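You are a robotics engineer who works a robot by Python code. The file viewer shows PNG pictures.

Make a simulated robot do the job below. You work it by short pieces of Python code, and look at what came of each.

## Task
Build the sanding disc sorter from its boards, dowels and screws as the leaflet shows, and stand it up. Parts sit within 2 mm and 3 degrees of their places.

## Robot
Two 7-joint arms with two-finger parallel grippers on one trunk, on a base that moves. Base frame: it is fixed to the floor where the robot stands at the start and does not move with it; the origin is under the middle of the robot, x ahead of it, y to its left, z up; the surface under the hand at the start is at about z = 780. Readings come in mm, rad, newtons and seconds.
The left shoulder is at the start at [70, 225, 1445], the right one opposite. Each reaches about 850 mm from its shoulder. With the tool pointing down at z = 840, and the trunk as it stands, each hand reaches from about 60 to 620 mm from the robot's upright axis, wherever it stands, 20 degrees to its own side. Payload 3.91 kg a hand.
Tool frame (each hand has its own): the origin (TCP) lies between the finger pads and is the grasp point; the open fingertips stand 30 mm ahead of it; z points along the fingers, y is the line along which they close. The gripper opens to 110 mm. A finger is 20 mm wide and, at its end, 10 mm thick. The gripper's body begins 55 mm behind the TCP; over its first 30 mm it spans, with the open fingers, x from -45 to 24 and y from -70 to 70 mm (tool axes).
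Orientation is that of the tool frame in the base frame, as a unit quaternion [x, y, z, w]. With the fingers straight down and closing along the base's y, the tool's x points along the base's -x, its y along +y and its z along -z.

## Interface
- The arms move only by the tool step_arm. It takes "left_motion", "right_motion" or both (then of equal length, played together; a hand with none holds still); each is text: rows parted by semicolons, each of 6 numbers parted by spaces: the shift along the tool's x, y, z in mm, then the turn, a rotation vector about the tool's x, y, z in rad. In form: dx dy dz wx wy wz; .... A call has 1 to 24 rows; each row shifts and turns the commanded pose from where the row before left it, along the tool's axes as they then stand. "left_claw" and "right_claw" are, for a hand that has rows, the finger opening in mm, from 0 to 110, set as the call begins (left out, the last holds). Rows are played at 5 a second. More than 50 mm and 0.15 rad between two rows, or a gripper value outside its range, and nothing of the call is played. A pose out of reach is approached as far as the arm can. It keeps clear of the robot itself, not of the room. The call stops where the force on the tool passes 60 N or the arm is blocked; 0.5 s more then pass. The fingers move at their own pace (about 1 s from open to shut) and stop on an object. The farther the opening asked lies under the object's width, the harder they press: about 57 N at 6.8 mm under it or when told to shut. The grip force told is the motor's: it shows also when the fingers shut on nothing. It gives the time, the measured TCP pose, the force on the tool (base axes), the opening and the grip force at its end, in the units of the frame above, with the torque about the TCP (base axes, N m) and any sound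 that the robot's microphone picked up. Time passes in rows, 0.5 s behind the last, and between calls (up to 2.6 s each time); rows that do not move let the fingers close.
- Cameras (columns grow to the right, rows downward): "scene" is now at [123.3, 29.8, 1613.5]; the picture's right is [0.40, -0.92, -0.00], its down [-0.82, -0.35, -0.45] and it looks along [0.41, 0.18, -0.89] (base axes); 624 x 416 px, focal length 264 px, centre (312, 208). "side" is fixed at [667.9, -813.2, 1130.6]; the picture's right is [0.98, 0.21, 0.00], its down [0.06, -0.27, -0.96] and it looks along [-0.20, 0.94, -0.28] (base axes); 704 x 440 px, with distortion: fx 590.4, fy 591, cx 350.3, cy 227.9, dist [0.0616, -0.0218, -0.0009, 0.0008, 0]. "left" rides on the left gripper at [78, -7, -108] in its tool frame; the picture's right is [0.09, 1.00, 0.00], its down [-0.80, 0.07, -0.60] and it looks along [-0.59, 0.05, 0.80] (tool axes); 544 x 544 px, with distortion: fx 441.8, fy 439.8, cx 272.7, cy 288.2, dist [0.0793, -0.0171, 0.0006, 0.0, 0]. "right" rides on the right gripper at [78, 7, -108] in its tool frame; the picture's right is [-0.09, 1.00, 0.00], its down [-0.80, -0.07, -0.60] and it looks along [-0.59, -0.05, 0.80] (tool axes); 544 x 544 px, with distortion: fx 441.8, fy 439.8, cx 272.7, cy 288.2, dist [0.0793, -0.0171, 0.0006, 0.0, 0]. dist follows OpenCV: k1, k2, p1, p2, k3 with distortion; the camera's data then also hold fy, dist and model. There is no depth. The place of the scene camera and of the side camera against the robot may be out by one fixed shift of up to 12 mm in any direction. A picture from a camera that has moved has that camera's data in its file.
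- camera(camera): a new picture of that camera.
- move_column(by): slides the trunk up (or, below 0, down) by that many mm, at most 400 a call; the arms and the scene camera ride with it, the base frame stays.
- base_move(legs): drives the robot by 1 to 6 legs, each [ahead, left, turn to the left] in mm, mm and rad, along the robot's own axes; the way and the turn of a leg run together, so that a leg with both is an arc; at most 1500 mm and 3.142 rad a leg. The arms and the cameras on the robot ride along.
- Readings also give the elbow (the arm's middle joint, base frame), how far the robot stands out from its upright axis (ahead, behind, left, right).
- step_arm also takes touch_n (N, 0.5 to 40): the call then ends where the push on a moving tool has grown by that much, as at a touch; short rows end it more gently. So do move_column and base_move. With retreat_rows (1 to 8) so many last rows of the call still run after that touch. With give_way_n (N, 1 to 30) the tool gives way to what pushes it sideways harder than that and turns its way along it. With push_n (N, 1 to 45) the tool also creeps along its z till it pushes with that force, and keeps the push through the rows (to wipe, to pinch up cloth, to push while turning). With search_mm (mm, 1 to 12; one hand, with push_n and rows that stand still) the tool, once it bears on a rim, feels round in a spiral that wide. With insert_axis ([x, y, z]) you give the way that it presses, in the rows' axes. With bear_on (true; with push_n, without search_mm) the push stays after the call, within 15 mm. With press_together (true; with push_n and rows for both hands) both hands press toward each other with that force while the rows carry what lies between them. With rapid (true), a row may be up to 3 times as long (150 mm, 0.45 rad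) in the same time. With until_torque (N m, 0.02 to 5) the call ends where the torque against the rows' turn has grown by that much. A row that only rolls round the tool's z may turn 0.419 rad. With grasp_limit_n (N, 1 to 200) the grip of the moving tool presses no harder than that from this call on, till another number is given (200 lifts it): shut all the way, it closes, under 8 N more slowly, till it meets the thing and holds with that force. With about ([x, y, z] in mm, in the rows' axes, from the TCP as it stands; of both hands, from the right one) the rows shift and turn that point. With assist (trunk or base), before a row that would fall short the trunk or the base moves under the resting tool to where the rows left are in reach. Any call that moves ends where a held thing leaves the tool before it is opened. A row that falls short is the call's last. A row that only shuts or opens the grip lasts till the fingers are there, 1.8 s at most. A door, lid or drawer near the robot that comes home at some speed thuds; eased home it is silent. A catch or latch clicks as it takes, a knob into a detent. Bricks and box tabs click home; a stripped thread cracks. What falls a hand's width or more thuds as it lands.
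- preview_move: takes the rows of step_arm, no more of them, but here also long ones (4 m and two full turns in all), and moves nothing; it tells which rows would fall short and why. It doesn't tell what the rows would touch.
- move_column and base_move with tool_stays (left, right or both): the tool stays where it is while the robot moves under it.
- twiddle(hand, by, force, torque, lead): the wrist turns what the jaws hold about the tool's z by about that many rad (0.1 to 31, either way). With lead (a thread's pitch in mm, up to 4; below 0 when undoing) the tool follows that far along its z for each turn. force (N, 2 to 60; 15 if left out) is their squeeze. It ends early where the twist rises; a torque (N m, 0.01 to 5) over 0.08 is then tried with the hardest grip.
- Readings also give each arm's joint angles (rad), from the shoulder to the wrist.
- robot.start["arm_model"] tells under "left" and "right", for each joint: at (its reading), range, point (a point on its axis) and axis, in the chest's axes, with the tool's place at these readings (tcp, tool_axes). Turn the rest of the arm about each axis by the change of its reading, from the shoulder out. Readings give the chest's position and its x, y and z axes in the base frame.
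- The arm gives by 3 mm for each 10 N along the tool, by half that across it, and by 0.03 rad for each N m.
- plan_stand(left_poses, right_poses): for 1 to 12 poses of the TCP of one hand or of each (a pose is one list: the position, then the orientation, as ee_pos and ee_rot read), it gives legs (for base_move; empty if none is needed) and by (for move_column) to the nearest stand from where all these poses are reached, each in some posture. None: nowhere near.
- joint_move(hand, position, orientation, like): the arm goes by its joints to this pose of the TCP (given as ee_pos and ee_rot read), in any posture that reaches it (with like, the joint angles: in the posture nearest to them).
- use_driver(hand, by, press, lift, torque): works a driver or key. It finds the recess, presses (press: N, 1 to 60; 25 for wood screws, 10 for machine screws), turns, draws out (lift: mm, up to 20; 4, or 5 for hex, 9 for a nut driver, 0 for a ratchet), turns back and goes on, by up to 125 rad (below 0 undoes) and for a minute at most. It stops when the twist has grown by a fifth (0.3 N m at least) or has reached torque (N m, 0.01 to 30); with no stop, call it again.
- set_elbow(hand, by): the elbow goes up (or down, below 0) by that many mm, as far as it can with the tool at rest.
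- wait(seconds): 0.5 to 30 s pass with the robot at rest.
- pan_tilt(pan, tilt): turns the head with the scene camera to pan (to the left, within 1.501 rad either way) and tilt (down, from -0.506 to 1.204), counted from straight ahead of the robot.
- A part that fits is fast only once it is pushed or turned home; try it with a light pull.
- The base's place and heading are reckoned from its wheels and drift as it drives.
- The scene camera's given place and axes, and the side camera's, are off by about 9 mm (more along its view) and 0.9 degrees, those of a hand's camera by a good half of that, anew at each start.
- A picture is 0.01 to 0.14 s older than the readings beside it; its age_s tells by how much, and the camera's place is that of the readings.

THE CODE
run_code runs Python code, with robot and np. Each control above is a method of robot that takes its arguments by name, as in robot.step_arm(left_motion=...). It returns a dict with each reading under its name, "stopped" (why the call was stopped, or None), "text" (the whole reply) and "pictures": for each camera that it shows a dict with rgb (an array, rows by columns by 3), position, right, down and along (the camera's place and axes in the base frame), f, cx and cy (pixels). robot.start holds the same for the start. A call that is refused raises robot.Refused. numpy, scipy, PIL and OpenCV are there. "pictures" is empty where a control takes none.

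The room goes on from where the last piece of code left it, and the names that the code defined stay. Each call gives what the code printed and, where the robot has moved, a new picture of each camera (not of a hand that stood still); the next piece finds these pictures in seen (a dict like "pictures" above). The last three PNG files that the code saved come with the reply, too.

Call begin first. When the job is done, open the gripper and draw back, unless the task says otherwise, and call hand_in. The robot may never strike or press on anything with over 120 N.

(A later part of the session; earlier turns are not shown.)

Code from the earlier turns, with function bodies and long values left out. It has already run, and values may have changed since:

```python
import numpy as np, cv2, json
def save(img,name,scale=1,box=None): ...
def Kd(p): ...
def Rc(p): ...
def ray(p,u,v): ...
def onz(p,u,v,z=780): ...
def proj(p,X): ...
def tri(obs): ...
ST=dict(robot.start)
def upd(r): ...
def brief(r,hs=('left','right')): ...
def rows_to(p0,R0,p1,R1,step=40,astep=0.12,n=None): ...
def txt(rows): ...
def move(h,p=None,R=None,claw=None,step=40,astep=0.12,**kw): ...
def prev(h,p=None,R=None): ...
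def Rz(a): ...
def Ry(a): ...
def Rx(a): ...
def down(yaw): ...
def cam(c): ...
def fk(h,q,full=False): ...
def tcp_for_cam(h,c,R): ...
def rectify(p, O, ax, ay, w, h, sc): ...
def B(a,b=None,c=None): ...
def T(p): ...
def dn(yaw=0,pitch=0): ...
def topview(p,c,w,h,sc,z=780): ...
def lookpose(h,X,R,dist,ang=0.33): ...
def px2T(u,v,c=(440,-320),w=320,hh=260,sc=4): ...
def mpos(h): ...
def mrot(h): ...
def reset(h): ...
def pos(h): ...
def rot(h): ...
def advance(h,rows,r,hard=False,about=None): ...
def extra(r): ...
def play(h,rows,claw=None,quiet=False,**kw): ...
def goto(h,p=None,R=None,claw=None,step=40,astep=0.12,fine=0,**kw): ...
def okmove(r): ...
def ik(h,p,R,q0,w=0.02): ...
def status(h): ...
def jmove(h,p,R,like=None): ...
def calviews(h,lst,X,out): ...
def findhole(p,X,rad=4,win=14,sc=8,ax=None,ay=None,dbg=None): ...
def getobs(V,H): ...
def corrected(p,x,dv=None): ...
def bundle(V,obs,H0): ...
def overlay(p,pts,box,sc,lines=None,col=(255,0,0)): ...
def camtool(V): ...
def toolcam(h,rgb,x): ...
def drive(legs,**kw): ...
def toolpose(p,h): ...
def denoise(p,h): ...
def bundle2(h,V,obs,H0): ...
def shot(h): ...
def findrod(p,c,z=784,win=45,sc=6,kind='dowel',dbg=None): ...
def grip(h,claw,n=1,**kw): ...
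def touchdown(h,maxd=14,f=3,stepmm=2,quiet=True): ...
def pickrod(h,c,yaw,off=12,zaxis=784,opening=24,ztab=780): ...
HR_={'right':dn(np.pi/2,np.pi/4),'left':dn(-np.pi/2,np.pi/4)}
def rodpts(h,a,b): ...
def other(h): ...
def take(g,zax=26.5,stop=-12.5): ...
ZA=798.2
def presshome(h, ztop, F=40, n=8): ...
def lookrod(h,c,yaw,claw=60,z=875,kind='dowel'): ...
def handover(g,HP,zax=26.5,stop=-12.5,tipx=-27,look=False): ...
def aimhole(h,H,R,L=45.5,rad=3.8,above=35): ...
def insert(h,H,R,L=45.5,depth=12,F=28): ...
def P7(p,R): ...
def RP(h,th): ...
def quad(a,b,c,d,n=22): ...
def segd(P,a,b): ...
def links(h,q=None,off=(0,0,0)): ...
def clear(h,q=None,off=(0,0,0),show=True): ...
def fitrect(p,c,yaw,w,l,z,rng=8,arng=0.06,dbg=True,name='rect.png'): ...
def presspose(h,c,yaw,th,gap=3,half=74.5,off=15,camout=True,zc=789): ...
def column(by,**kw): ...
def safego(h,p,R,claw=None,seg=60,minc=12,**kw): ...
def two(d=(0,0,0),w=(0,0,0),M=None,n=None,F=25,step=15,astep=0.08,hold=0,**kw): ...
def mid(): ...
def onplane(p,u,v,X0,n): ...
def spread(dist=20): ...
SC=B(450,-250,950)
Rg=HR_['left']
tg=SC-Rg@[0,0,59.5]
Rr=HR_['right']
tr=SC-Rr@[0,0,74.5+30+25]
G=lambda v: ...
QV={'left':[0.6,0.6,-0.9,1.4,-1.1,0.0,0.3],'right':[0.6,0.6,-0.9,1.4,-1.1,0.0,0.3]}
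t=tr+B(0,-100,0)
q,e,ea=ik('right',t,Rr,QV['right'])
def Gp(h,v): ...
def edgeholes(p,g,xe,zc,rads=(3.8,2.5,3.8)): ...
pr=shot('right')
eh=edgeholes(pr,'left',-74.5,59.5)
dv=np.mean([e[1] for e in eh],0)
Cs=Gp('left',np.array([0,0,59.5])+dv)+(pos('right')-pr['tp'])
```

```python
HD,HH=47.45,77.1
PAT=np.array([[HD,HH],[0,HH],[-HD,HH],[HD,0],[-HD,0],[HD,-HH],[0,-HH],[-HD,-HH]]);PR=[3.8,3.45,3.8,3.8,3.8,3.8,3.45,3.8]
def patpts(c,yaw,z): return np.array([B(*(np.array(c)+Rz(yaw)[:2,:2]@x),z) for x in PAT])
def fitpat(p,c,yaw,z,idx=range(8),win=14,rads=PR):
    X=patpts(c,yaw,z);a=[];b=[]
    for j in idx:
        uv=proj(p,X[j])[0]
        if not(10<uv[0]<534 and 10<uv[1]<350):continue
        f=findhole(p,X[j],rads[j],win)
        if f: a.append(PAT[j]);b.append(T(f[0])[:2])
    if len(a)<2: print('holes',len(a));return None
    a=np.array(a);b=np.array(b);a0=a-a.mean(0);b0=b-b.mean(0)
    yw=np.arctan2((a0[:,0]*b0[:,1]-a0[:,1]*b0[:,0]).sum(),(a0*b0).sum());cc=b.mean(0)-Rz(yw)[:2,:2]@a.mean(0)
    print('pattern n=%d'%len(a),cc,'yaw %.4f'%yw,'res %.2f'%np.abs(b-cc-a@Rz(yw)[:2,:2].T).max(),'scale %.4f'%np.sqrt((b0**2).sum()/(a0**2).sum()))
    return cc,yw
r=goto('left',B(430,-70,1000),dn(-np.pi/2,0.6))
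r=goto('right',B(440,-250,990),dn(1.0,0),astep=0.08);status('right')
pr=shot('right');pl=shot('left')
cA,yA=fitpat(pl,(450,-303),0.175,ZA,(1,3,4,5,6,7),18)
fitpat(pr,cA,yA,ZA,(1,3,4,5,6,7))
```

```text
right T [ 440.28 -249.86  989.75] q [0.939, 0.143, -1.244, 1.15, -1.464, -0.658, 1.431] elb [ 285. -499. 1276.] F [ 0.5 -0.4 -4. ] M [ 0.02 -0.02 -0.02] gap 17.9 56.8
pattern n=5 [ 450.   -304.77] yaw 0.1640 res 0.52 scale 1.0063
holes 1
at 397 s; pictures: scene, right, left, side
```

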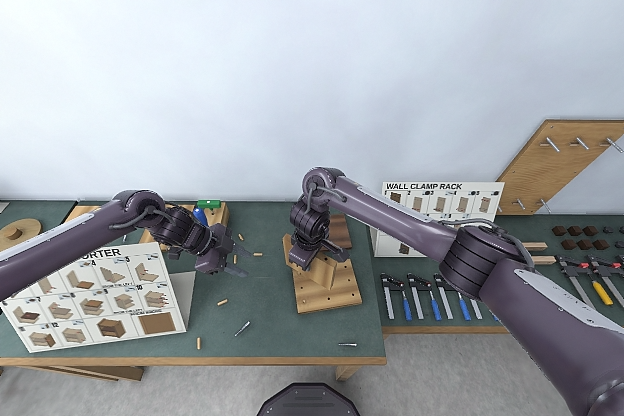

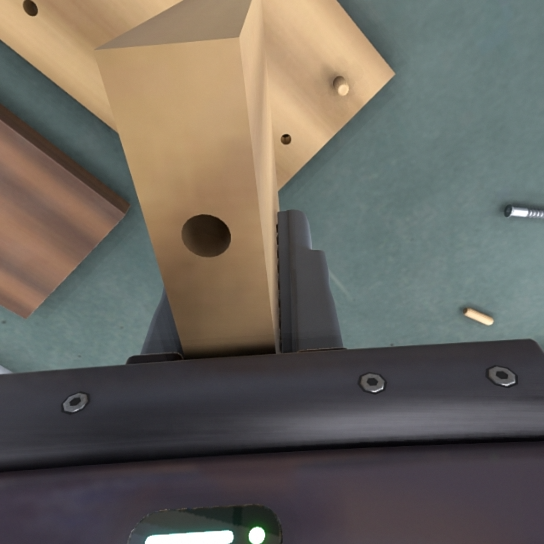

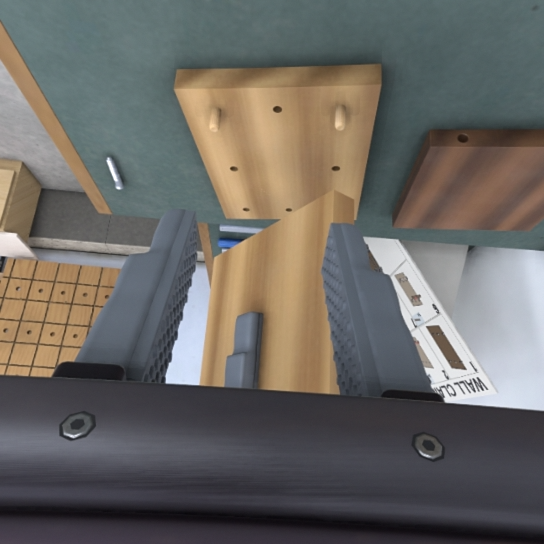

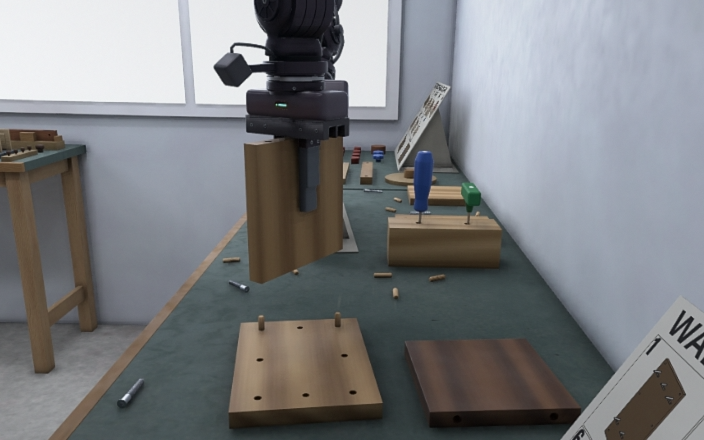

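```python
rowc=lambda c,y,k: np.array(c)+Rz(y)[:2,:2]@[0,k*HH]
rc=rowc(cA,yA,1)
r=goto('right',B(rc[0],rc[1],950),dn(yA,0),astep=0.08)
r=upd(robot.set_elbow(hand='right',by=-110));reset('right');status('right')
r=goto('right',B(rc[0],rc[1],816.5+97+10),dn(yA,0),fine=2);status('right')
Rl=dn(-np.pi/2+yA,0.75)
r=goto('left',B(rc[0]-14,rc[1]+85,845),Rl,claw=110);status('left');clear('left')
pr=shot('right');pl=shot('left')
fitpat(pr,cA,yA,ZA,(1,3,4,5,6,7))
def shelfbox(h,z0=-52,z1=97):
    return [[Gp(h,[a,b,z1]) for a,b in((-74.5,-9),(74.5,-9),(74.5,9),(-74.5,9),(-74.5,-9))]]+[[Gp(h,[a,b,z0]),Gp(h,[a,b,z1])] for a in(-74.5,74.5) for b in(-9,9)]
D=patpts(cA,yA,816.3)[[0,2]]
save(overlay(pl,list(D)+[Gp('right',[k,0,97]) for k in(-HD,HD)],(60,60,480,330),3.5,lines=shelfbox('right')),'a.png')
```

```text
right T [ 437.24 -229.53  949.1 ] q [0.354, -0.129, -0.442, 1.166, -0.888, -1.522, 1.182] elb [ 160. -427. 1173.] F [-0.4  0.4 -2.9] M [-0.02  0.01  0.  ] gap 17.9 57.0
right T [ 437.38 -228.69  923.52] q [0.375, -0.093, -0.522, 1.103, -0.801, -1.421, 1.145] elb [ 167. -439. 1174.] F [-0.5  0.4 -2.8] M [-0.01  0.02  0.02] gap 17.9 56.6
left T [ 423.54 -143.75  844.8 ] q [0.565, 0.572, -1.244, 1.044, -0.634, 0.216, 0.262] elb [ 185.  120. 1228.] F [-1.   0.3  0.4] M [0.02 0.01 0.01] gap 110.2 0.0
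left clear [(70, 'wrist', 'leaf'), (73, 'cam', 'table'), (75, 'fore', 'leaf')]
pattern n=2 [ 449.61 -302.26] yaw 0.1646 res 0.08 scale 0.9979
at 405 s; pictures: scene, right, left, side, a.png
```

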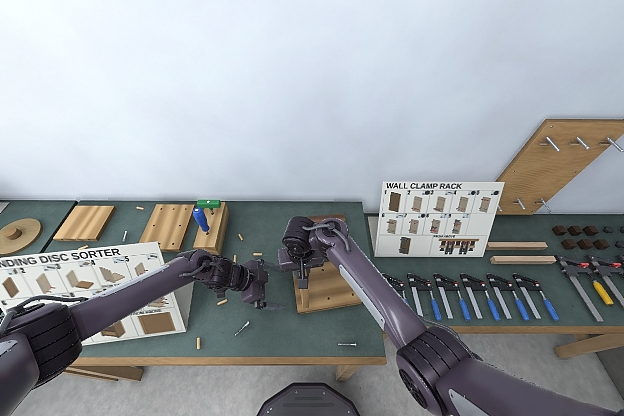

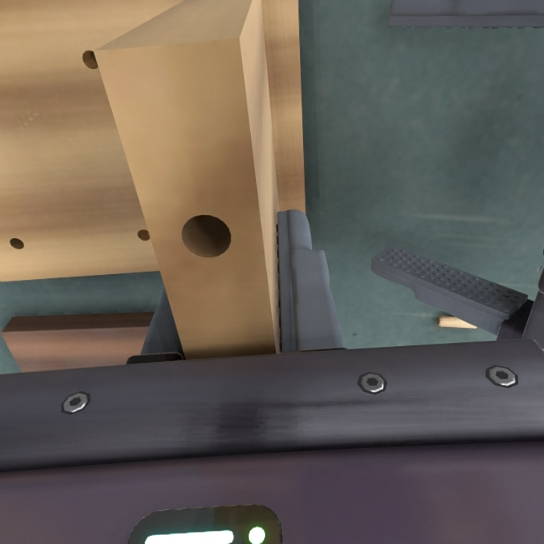

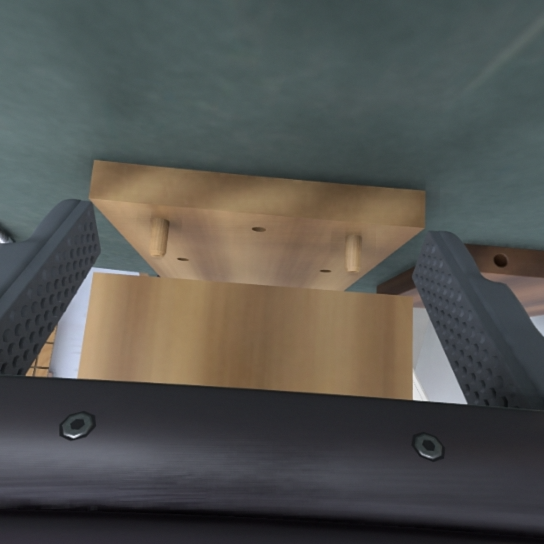

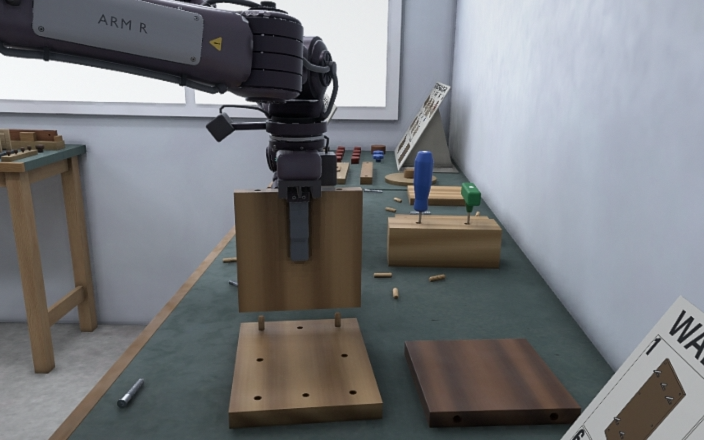

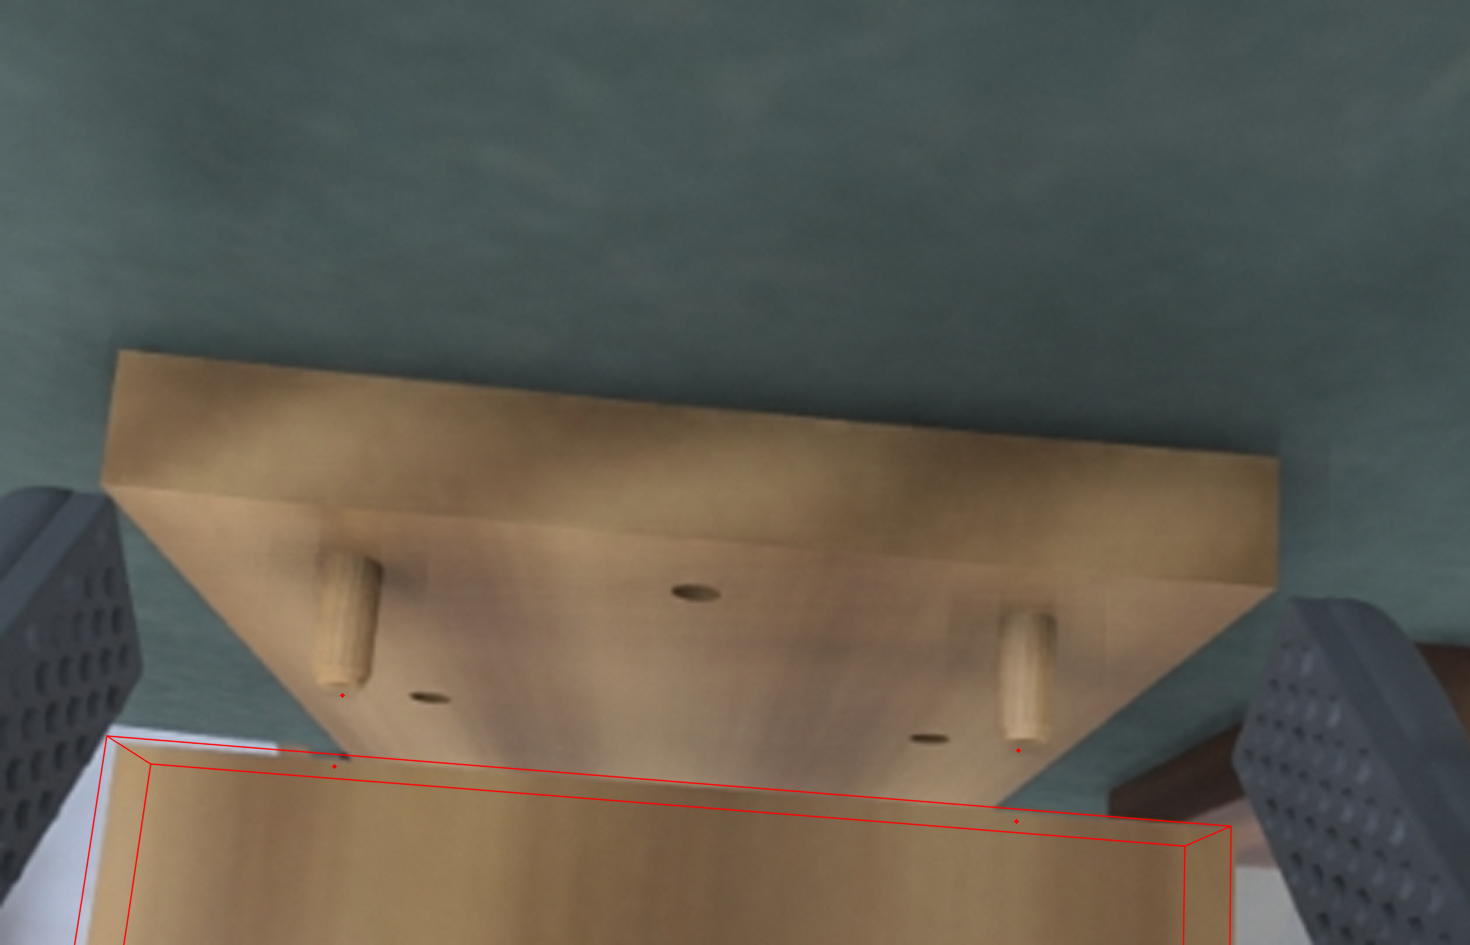

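```python
cA,yA=fitpat(pr,cA,yA,ZA,(1,3,4,5,6,7));rc=rowc(cA,yA,1)+T(pos('right')-pr['tp'])[:2]+[-0.3,0];print(rc)
ZS=ZA+97
r=goto('right',B(rc[0],rc[1],816.5+97+2),dn(yA,0),step=5)
r=touchdown('right',9,3,1.0);print('gap to seat',mpos('right')[2]-ZS,T(r['right_contact_force']),T(r['right_moment']))
r=play('right',[[0]*6]*7,push_n=15);print('gap to seat',mpos('right')[2]-ZS,T(r['right_contact_force']),T(r['right_moment']))
pl=shot('left');save(overlay(pl,[],(60,120,480,330),3),'a.png')
```

```text
pattern n=2 [ 449.61 -302.26] yaw 0.1646 res 0.08 scale 0.9979
[ 436.8  -226.36]
gap to seat 14.899999999999977 [-0.08 -0.49 -3.5 ] [ 0.05 -0.18 -0.02]
gap to seat 12.599999999999909 [-4.34 -2.32 11.7 ] [-0.13  0.24 -0.08]
at 409 s; pictures: scene, right, side, a.png
```

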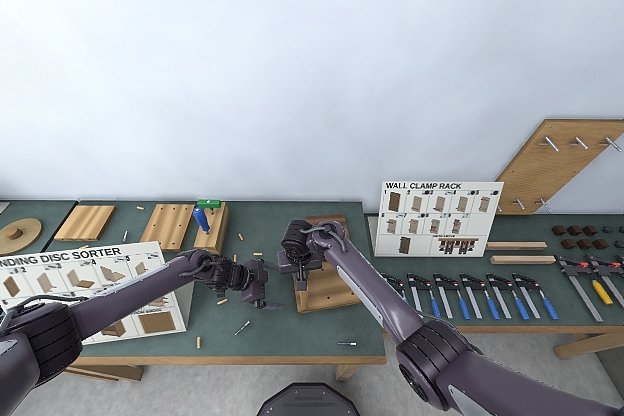

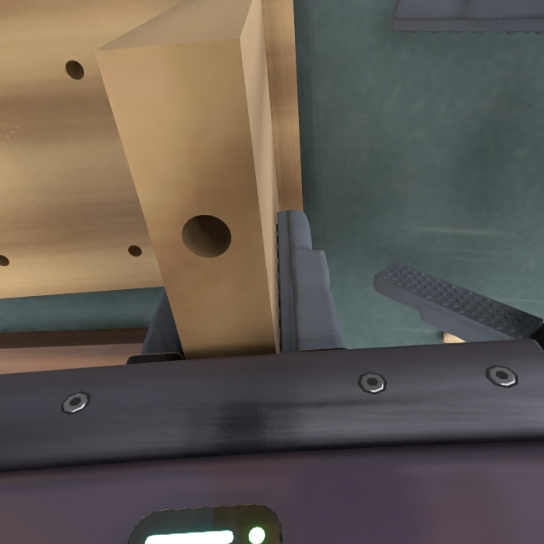

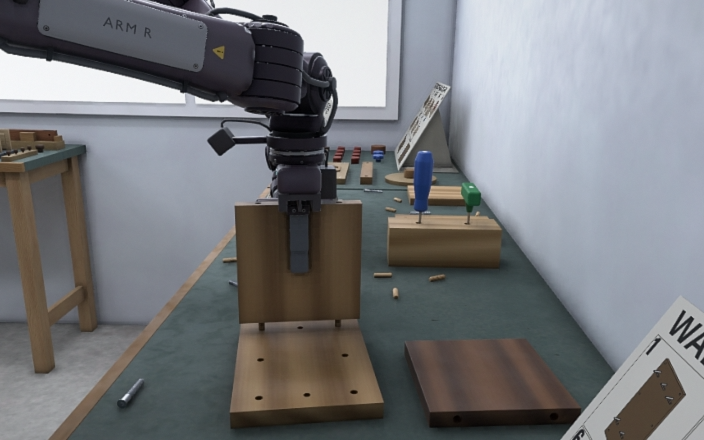

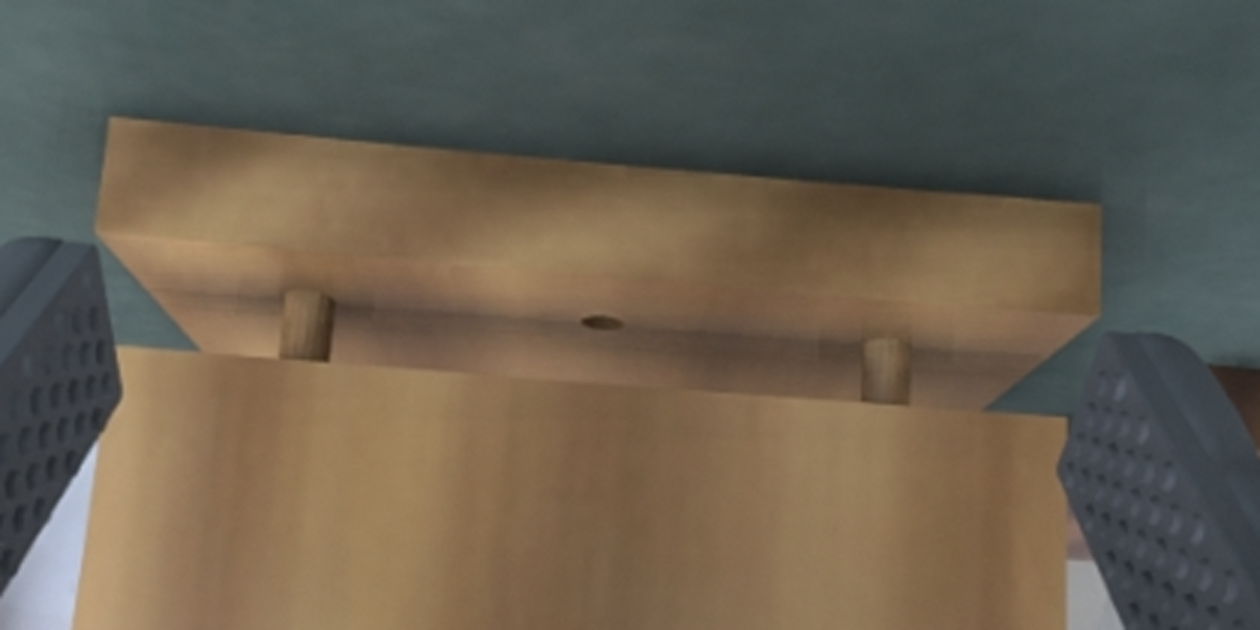

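```python
for F in (25,35,45):
    r=play('right',[[0]*6]*10,push_n=F);print(F,'gap to seat %.1f'%(mpos('right')[2]-ZS),T(mpos('right')),T(r['right_contact_force']),T(r['right_moment']),r['right_ee_rot'])
pl=shot('left');save(overlay(pl,[],(60,120,480,330),3),'a.png')
```

```text
25 gap to seat 10.5 [ 436.05 -226.3   905.7 ] [-6.33 -4.52 21.8 ] [-0.21  0.47 -0.12] [-0.165, 0.986, -0.001, 0.001]
35 gap to seat 8.7 [ 436.18 -227.33  903.9 ] [-9.3  -5.34 33.4 ] [-0.21  0.34 -0.1 ] [-0.165, 0.986, -0.001, 0.001]
45 gap to seat 5.9 [ 436.81 -226.02  901.1 ] [-10.96  -6.18  41.1 ] [-0.22  0.24 -0.04] [-0.167, 0.986, 0.0, 0.006]
at 416 s; pictures: scene, right, side, a.png
```

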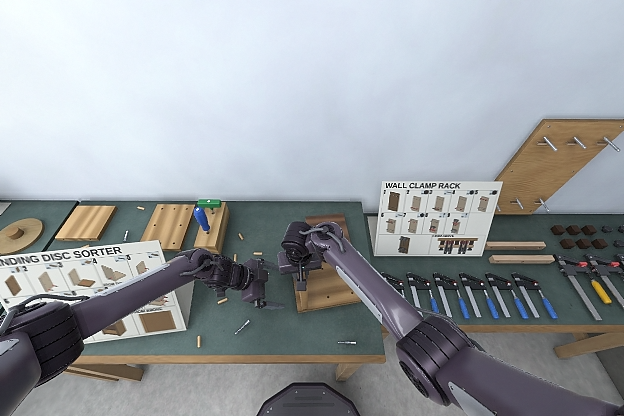

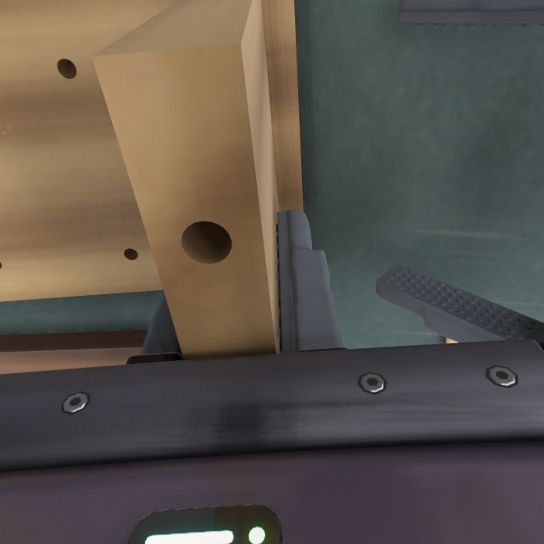

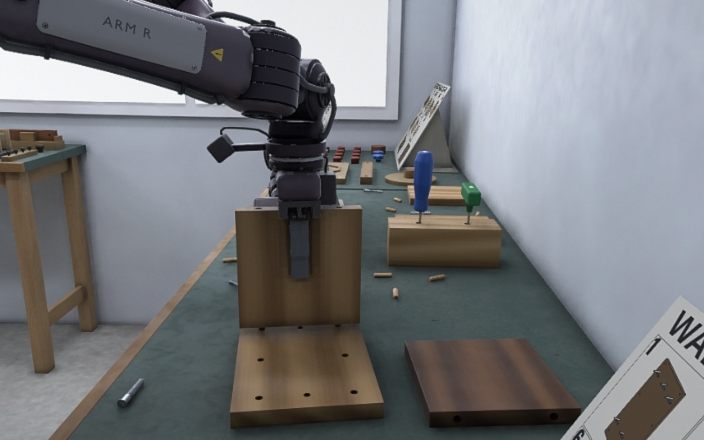

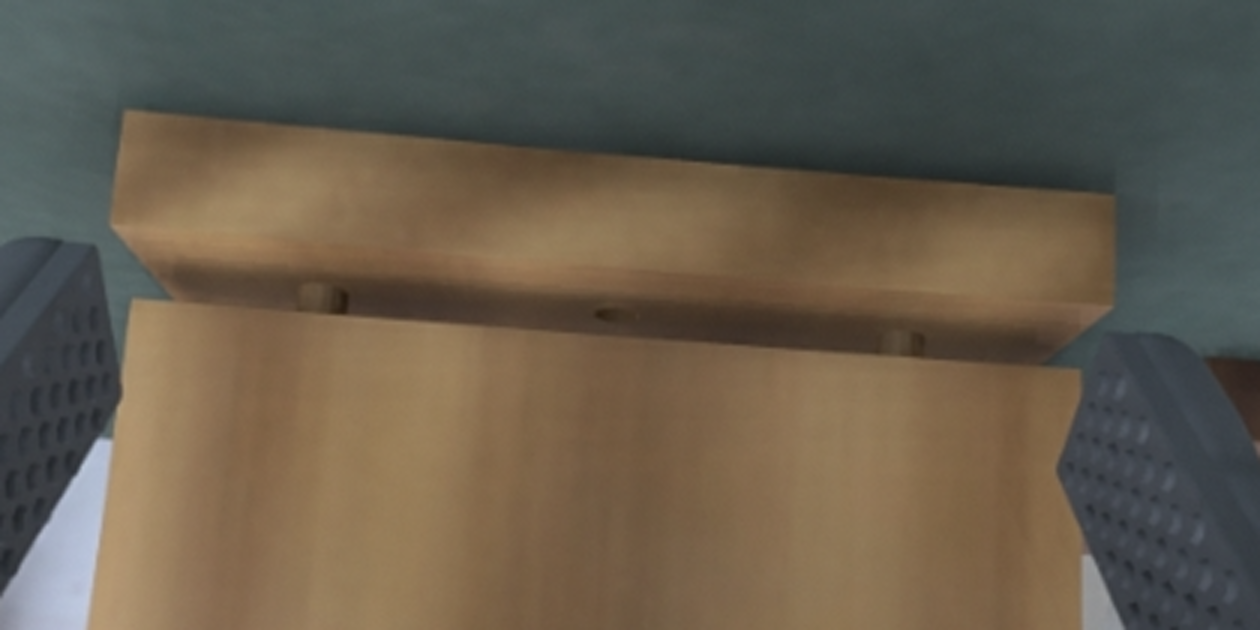

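```python
r=grip('right',40,3)
r=goto('right',B(rc[0],rc[1],ZA+149+8+30+12),dn(yA,0),step=25)
r=grip('right',0,3)
dA=Rz(yA)[:2,:2]@[1,0]
def pressat(h,xy,ztop,F=45,n=8,R=None,up=8):
    r=goto(h,B(xy[0],xy[1],ztop+30+up),R,step=25,fine=1)
    r=touchdown(h,up+8,3,1.5);z0=mpos(h)[2]-30
    r=play(h,[[0]*6]*n,push_n=F);z1=mpos(h)[2]-30;F1=T(r[h+'_contact_force'])
    print('top at touch %.1f, under load %.1f'%(z0,z1),F1)
    r=play(h,[[0,0,-8,0,0,0]]*2);return z1
for sg in(-1,1):
    pressat('right',rc+dA*sg*58,ZA+149+8,R=dn(yA,0))
pl=shot('left');save(overlay(pl,[],(60,120,480,330),3),'a.png')
```

```text
top at touch 947.5, under load 944.4 [-3.58 -4.47 37.8 ]
top at touch 944.5, under load 943.1 [-8.96 -4.49 37.8 ]
at 437 s; pictures: scene, right, side, a.png
```

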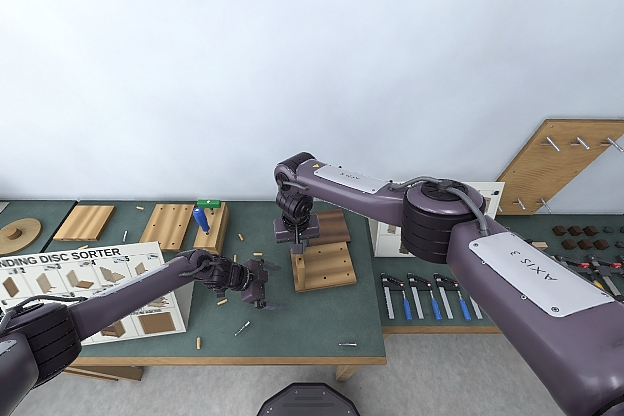

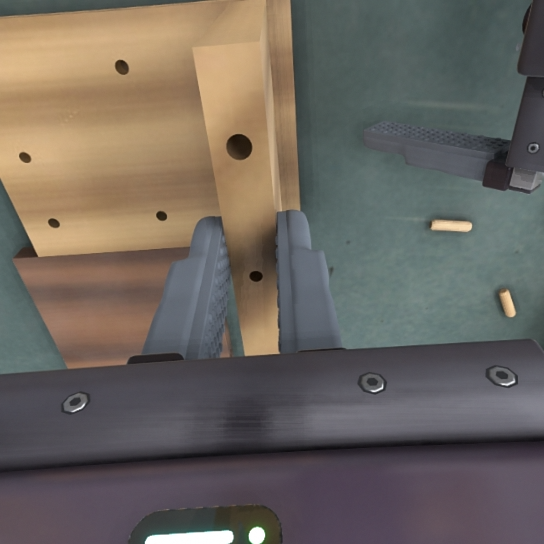

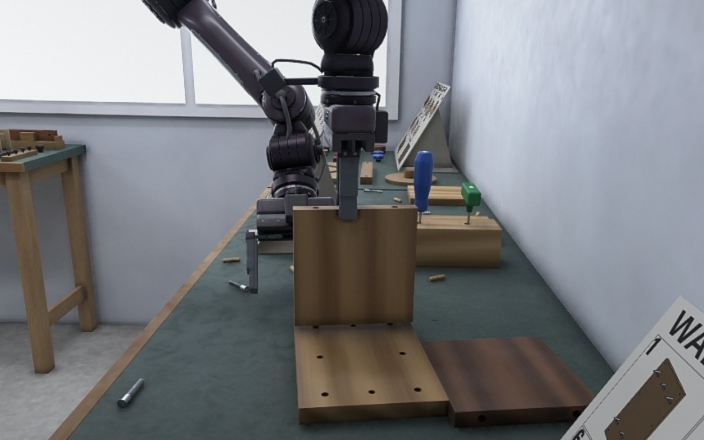

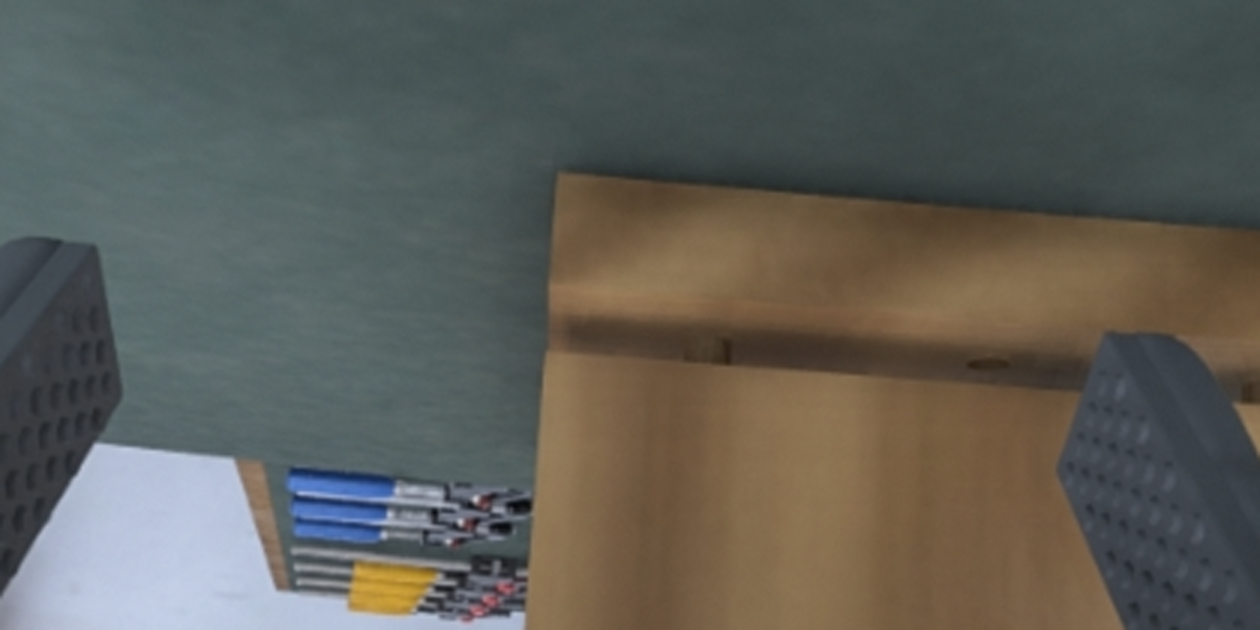

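```python
status('right');print(T(mpos('right')))
r=upd(robot.wait(seconds=0.6));status('right');print(T(mpos('right')));print(r['text'])
```

```text
right T [ 494.48 -218.18  973.2 ] q [1.203, -0.106, -1.705, 0.73, -1.239, -0.176, 2.241] elb [ 318. -421. 1333.] F [-3.6  0.2 -0.3] M [ 0.01  0.05 -0.1 ] gap 17.2 56.9
[ 494.48 -218.18  973.2 ]
right T [ 494.48 -218.18  973.2 ] q [1.201, -0.101, -1.705, 0.738, -1.236, -0.18, 2.243] elb [ 320. -427. 1336.] F [-1.5 -0.   0. ] M [ 0.09 -0.07 -0.06] gap 17.2 57.1
[ 494.23 -218.45  973.1 ]
t: 438.1
left_ee_pos: [441.1, -72.0, 845.9]
left_ee_rot: [0.541, 0.758, -0.211, 0.298]
left_contact_force: [1.3, -1.2, -0.2]
left_mean force: [0.33, -0.27, -0.1]
left_moment: [-0.01, 0.01, -0.02]
left_finger_gap: 110.2
left_finger_force: 0.1
left_joint angles: [0.564, 0.574, -1.243, 1.049, -0.634, 0.213, 0.264]
left_elbow: [163.4, 150.0, 1226.6]
right_ee_pos: [523.4, -134.3, 973.1]
right_ee_rot: [-0.162, 0.987, -0.003, -0.002]
right_contact_force: [-1.5, -0.3, 0.0]
right_mean force: [-1.65, -0.05, 0.2]
right_moment: [0.1, -0.05, -0.06]
right_finger_gap: 17.2
right_finger_force: 57.1
right_joint angles: [1.201, -0.101, -1.705, 0.738, -1.236, -0.18, 2.243]
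right_elbow: [385.3, -368.6, 1336.1]
trunk travel left (down, up): [-940.0, 0.0]
robot x, y, heading: [11.3, -251.2, 0.163]
stands out: [592.0, 265.0, 448.0, 283.0]
chest position: [17.8, -247.9, 1445.2]
chest axes: [[0.9864, 0.1641, -0.0041], [-0.1641, 0.9864, -0.0014], [0.0038, 0.0021, 1.0]]
head pan, tilt: [0.002, 0.902]
at 438 s; pictures: scene, side
```

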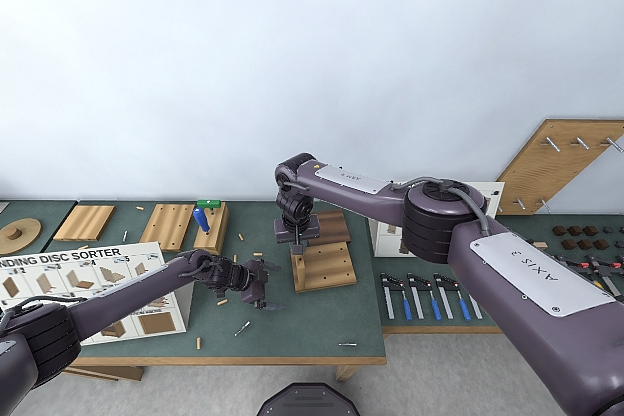

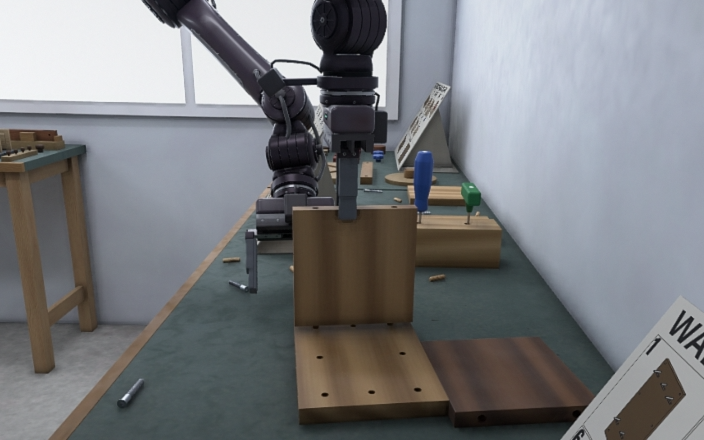

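```python
def unload(h,axis=None,thr=2.0,w0=0):
    """back off along the tool's z until the push is gone"""
    for i in range(8):
        r=upd(robot.wait(seconds=0.5));ax=rot(h)[:,2] if axis is None else np.array(axis,float)
        F=-(np.array(r[h+'_mean force'])+[0,0,w0])@ax
        if F<thr: break
        u=rot(h).T@ax*-(F*0.3+0.3)
        r=upd(robot.step_arm(**{h+'_motion':txt([np.r_[u/2,0,0,0]]*2)}))
    reset(h);return F
def goz(h,p,R=None,**kw):
    r=goto(h,p,R,fine=1,**kw)
    if np.linalg.norm(mpos(h)-p)>3: r=goto(h,p,R,fine=1)
    assert np.linalg.norm(mpos(h)-p)<3.5,('not there',T(mpos(h)),T(p))
    return r
def shut(h):
    r=grip(h,0,3);assert r[h+'_finger_gap']<1,'fingers are on something';return r
def pressat(h,xy,ztop,F=45,n=8,R=None,up=8):
    r=goz(h,B(xy[0],xy[1],ztop+30+up),R,step=25)
    r=touchdown(h,up+8,3,1.5);z0=mpos(h)[2]-30
    r=play(h,[[0]*6]*n,push_n=F);z1=mpos(h)[2]-30;F1=T(r[h+'_contact_force'])
    unload(h);print('top at touch %.1f, under load %.1f, unloaded %.1f'%(z0,z1,mpos(h)[2]-30),F1)
    r=goz(h,pos(h)+[0,0,12]);return z1
reset('right')
r=goto('right',pos('right')-B(dA[0],dA[1],0)*75,step=12);status('right')
r=grip('right',44,3)
r=goz('right',np.r_[pos('right')[:2],1005]);r=shut('right')
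r=upd(robot.set_elbow(hand='right',by=-100));reset('right');status('right')
pr=shot('right');cS,yS=fitrect(pr,T(pos('right'))[:2]+dA*10,yA,149,18,953,rng=14,arng=0.05);print(cS,yS)
```

```text
right T [ 420.54 -231.3   973.25] q [1.143, 0.106, -1.663, 1.206, -1.283, -0.351, 2.471] elb [ 314. -488. 1321.] F [4.1 2.1 2.1] M [0.09 0.01 0.06] gap 17.2 56.9
right T [ 420.22 -231.87 1004.1 ] q [1.087, 0.129, -1.473, 1.246, -1.438, -0.463, 2.468] elb [ 309. -493. 1305.] F [-0.2 -0.4  0.2] M [ 0.01 -0.01  0.01] gap 0.0 42.6
[ 430.75 -227.66] 0.18230100189720566
at 446 s; pictures: scene, right, side, rect.png
```

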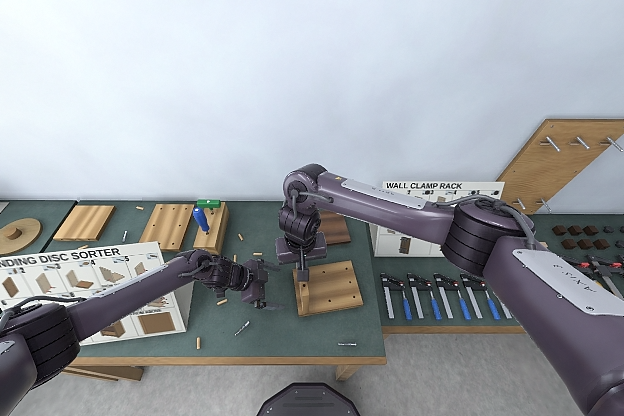

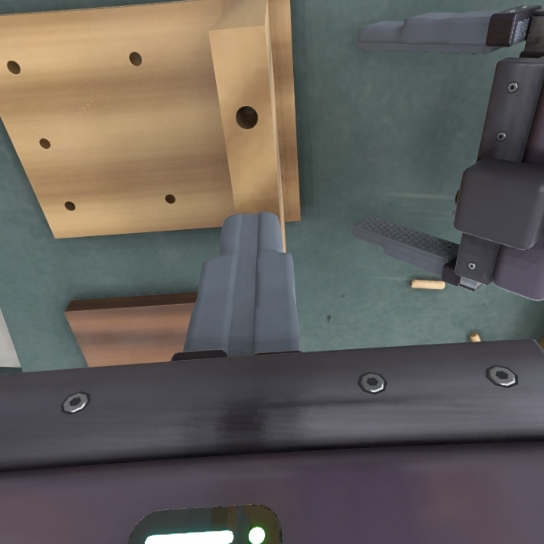

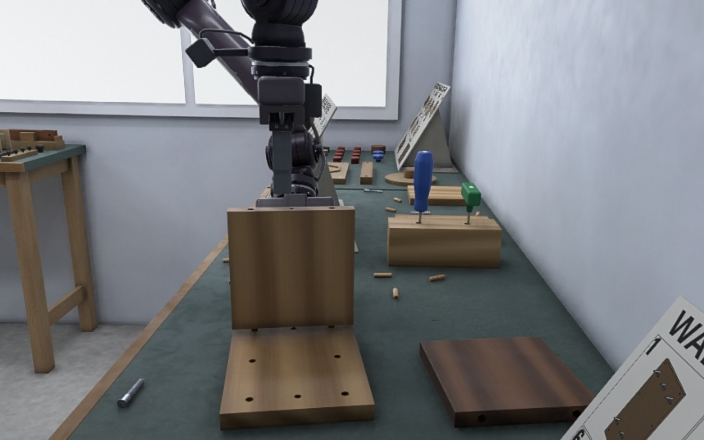

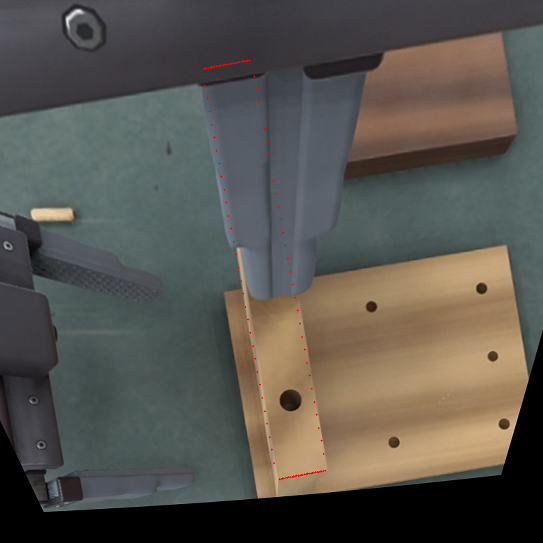

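```python
cA,yA=fitpat(pr,np.array(cS)-Rz(yS)[:2,:2]@[0,HH],yS,ZA,(3,4,5,6,7));rc=rowc(cA,yA,1);dA=Rz(yA)[:2,:2]@[1,0]
for sg in(-1,1):
    pressat('right',rc+dA*sg*60,954,R=dn(yA,0))
pl=shot('left');save(overlay(pl,[],(60,120,480,330),3),'a.png')
```

```text
pattern n=5 [ 443.27 -306.  ] yaw 0.1647 res 0.26 scale 1.0047
top at touch 955.9, under load 952.7, unloaded 953.0 [-7.92 -6.79 44.5 ]
top at touch 953.0, under load 952.0, unloaded 952.2 [-0.71 -3.03 44.6 ]
at 469 s; pictures: scene, right, side, a.png
```

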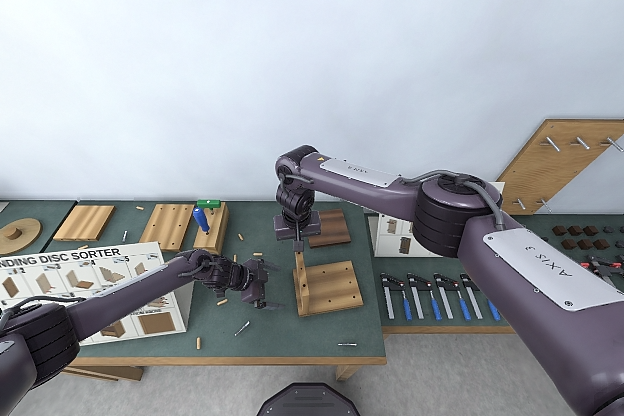

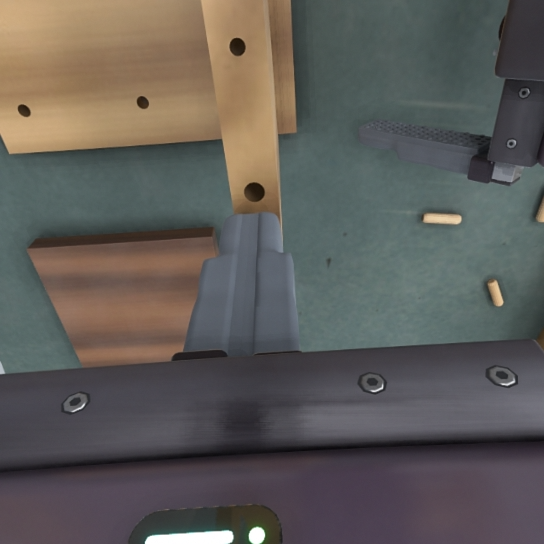

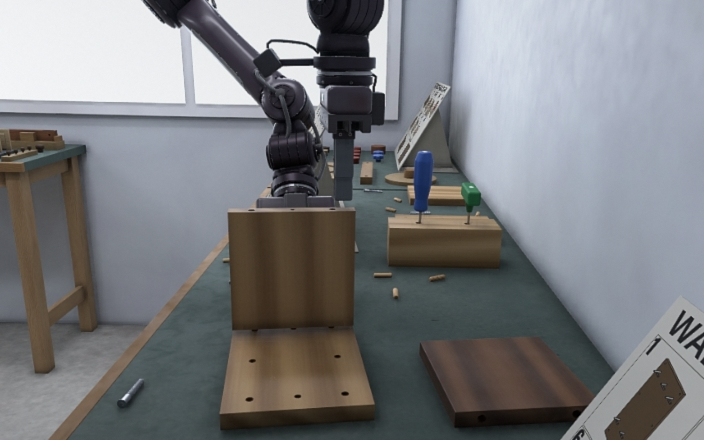

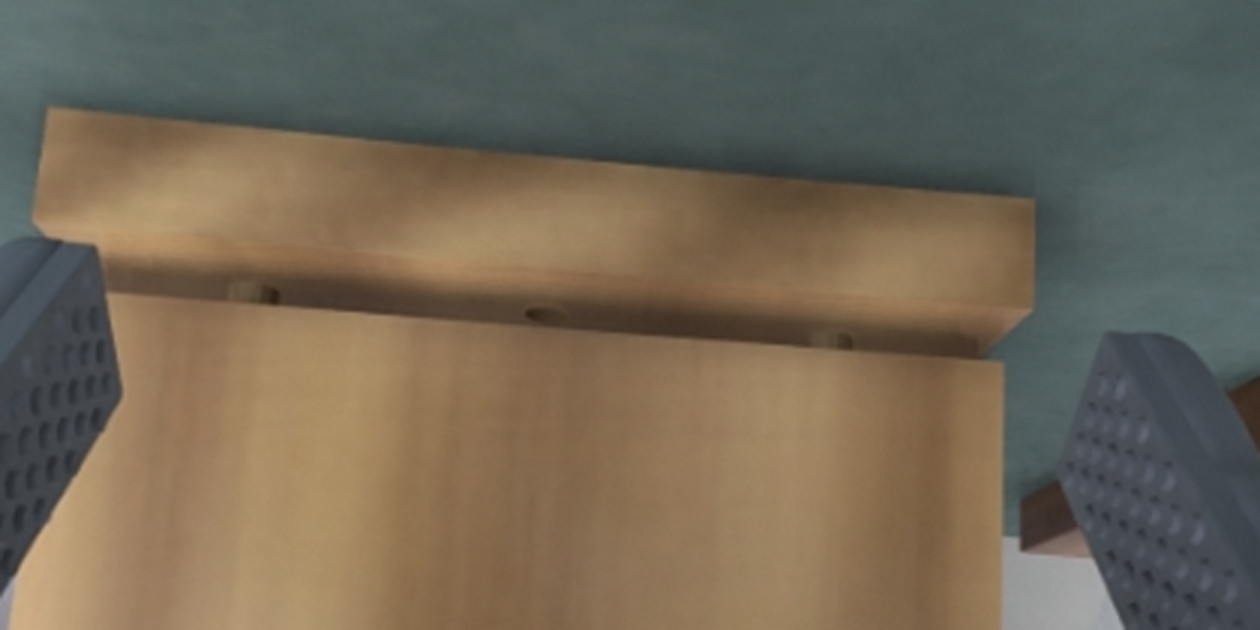

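```python
def vpose(h,P,yaw,tilt=0.7):
    R=dn(yaw+(np.pi/2 if h=='right' else -np.pi/2),tilt)
    return np.array(P)-R@[10.5,0,30],R
def both(pl_,pr_,Rl=None,Rr=None,step=30,astep=0.1,**kw):
    tg={'left':(pl_,rot('left') if Rl is None else Rl),'right':(pr_,rot('right') if Rr is None else Rr)}
    n=max(len(rows_to(pos(h),rot(h),*tg[h],step,astep)) for h in tg);assert n<=24
    rows={h:rows_to(pos(h),rot(h),*tg[h],n=n) for h in tg}
    r=upd(robot.step_arm(left_motion=txt(rows['left']),right_motion=txt(rows['right']),**kw))
    for h in tg: advance(h,rows[h],r)
    if extra(r):print('  >>',extra(r))
    return r
Ptop=B(rc[0],rc[1],952.5)
r=goz('right',B(rc[0]+10,rc[1]-40,1030),dn(0.8,0.2))
tR,RR=vpose('right',Ptop+[0,0,15],yA);tL,RL_=vpose('left',Ptop+[0,0,15],yA)
r=goz('right',tR+B(0,-20,15),RR);status('right')
r=goto('left',B(423,-120,1000),RL_,claw=100);r=goz('left',tL,RL_);r=goz('right',tR,RR);status('left');clear('left');clear('right')
```

```text
right T [ 432.25 -261.27 1012.13] q [1.248, 0.574, -1.847, 1.487, -0.63, 0.29, 0.742] elb [ 288. -623. 1358.] F [-0.9  0.7 -0.5] M [0.01 0.02 0.01] gap 0.0 42.4
left T [ 429.12 -218.47  997.38] q [0.67, 0.682, -1.138, 1.597, -0.836, -0.134, 0.639] elb [ 200.  148. 1259.] F [-0.2  1.8 -0.1] M [ 0.02 -0.    0.02] gap 99.8 0.0
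left clear [(180, 'wrist', 'leaf'), (181, 'fore', 'leaf'), (190, 'cam', 'leaf')]
right clear [(196, 'cam', 'nleaf'), (214, 'wrist', 'nleaf'), (221, 'neck', 'nleaf')]
at 479 s; pictures: scene, right, left, side
```

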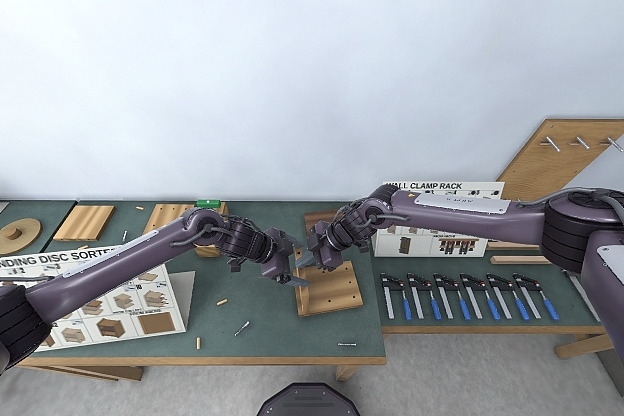

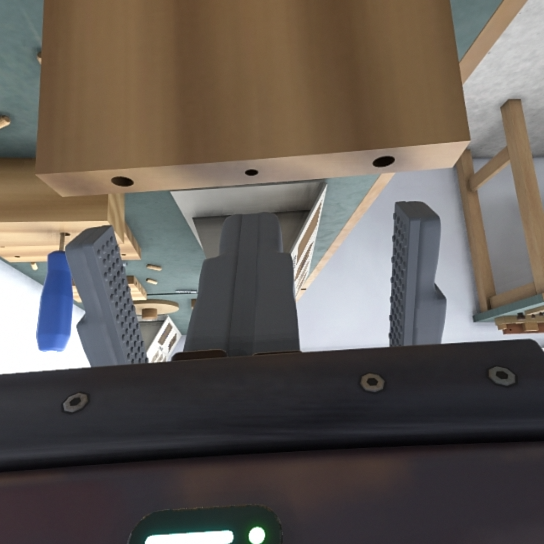

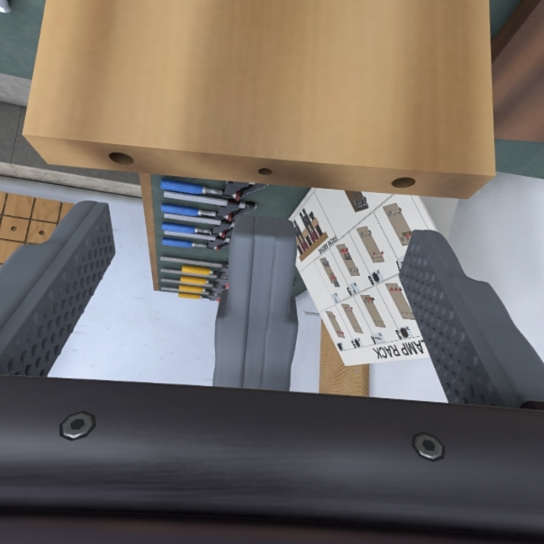

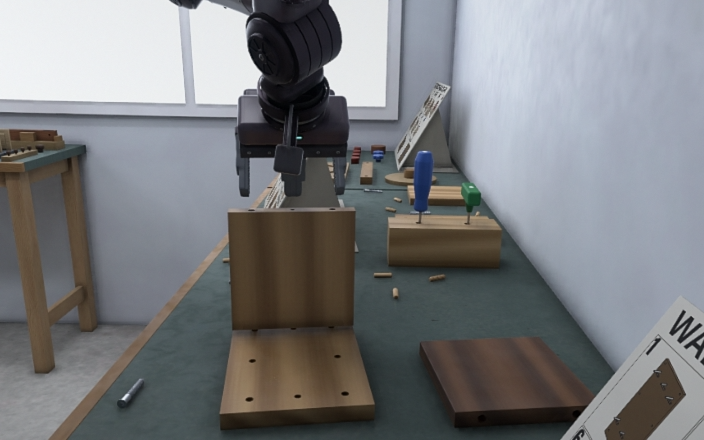

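```python
CMP=np.diag([0.15,0.15,0.3])
def fservo(Ft,gain=0.8,lim=4,lat=0.6):
    """one step toward the wanted forces on the tools (base axes)"""
    a={}
    for h,f in Ft.items():
        e=np.array(f,float)-np.array(ST[h+'_contact_force']);e[:2]*=lat
        d=-CMP@(rot(h).T@e)*gain;d*=min(1,lim/max(np.linalg.norm(d),1e-6))
        a[h+'_motion']=txt([np.r_[d,0,0,0],np.zeros(6)])
    r=upd(robot.step_arm(**a))
    for h in Ft: reset(h)
    if extra(r):print('  >>',extra(r))
    return r
def press2(levels,pt=(10.5,0,30),show=True):
    for f in levels:
        r=fservo({'left':[0,0,f],'right':[0,0,f]})
        if show: print(f,' '.join('%s z %.1f F %s'%(h[0],Gp(h,pt)[2],T(r[h+'_contact_force']).round(0)) for h in('left','right')))
        if r['stopped']:break
for h in('left','right'):
    r=touchdown(h,22,3,2);print(h,T(Gp(h,[10.5,0,30])))
press2([10,18,26,32,36,38,40,40,40,42,42])
press2([25,10,0,0],show=False)
r=both(pos('left')+[0,0,15],pos('right')+[0,0,15])
```

```text
left [ 431.89 -229.82  952.68]
right [ 431.8  -229.04  951.84]
10 l z 952.6 F [0. 1. 3.] r z 951.9 F [ 1. -1.  3.]
18 l z 950.9 F [0. 3. 6.] r z 951.6 F [ 0. -2.  9.]
26 l z 950.8 F [-2.  6. 17.] r z 951.5 F [-1. -6. 14.]
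32 l z 950.7 F [-4.  6. 20.] r z 951.4 F [-2. -8. 22.]
36 l z 950.5 F [-3.  8. 24.] r z 951.1 F [ -4. -10.  27.]
38 l z 951.1 F [-3.  9. 27.] r z 950.9 F [ -4. -10.  29.]
40 l z 949.4 F [-6.  9. 30.] r z 949.2 F [-2. -9. 30.]
40 l z 949.4 F [-3.  9. 32.] r z 948.8 F [-3. -9. 30.]
40 l z 949.6 F [-3.  9. 32.] r z 948.6 F [-2. -8. 33.]
42 l z 949.8 F [-3.  7. 33.] r z 948.1 F [-2. -8. 34.]
42 l z 947.6 F [-3.  7. 34.] r z 947.6 F [-2. -8. 36.]
at 493 s; pictures: scene, right, left, side
```

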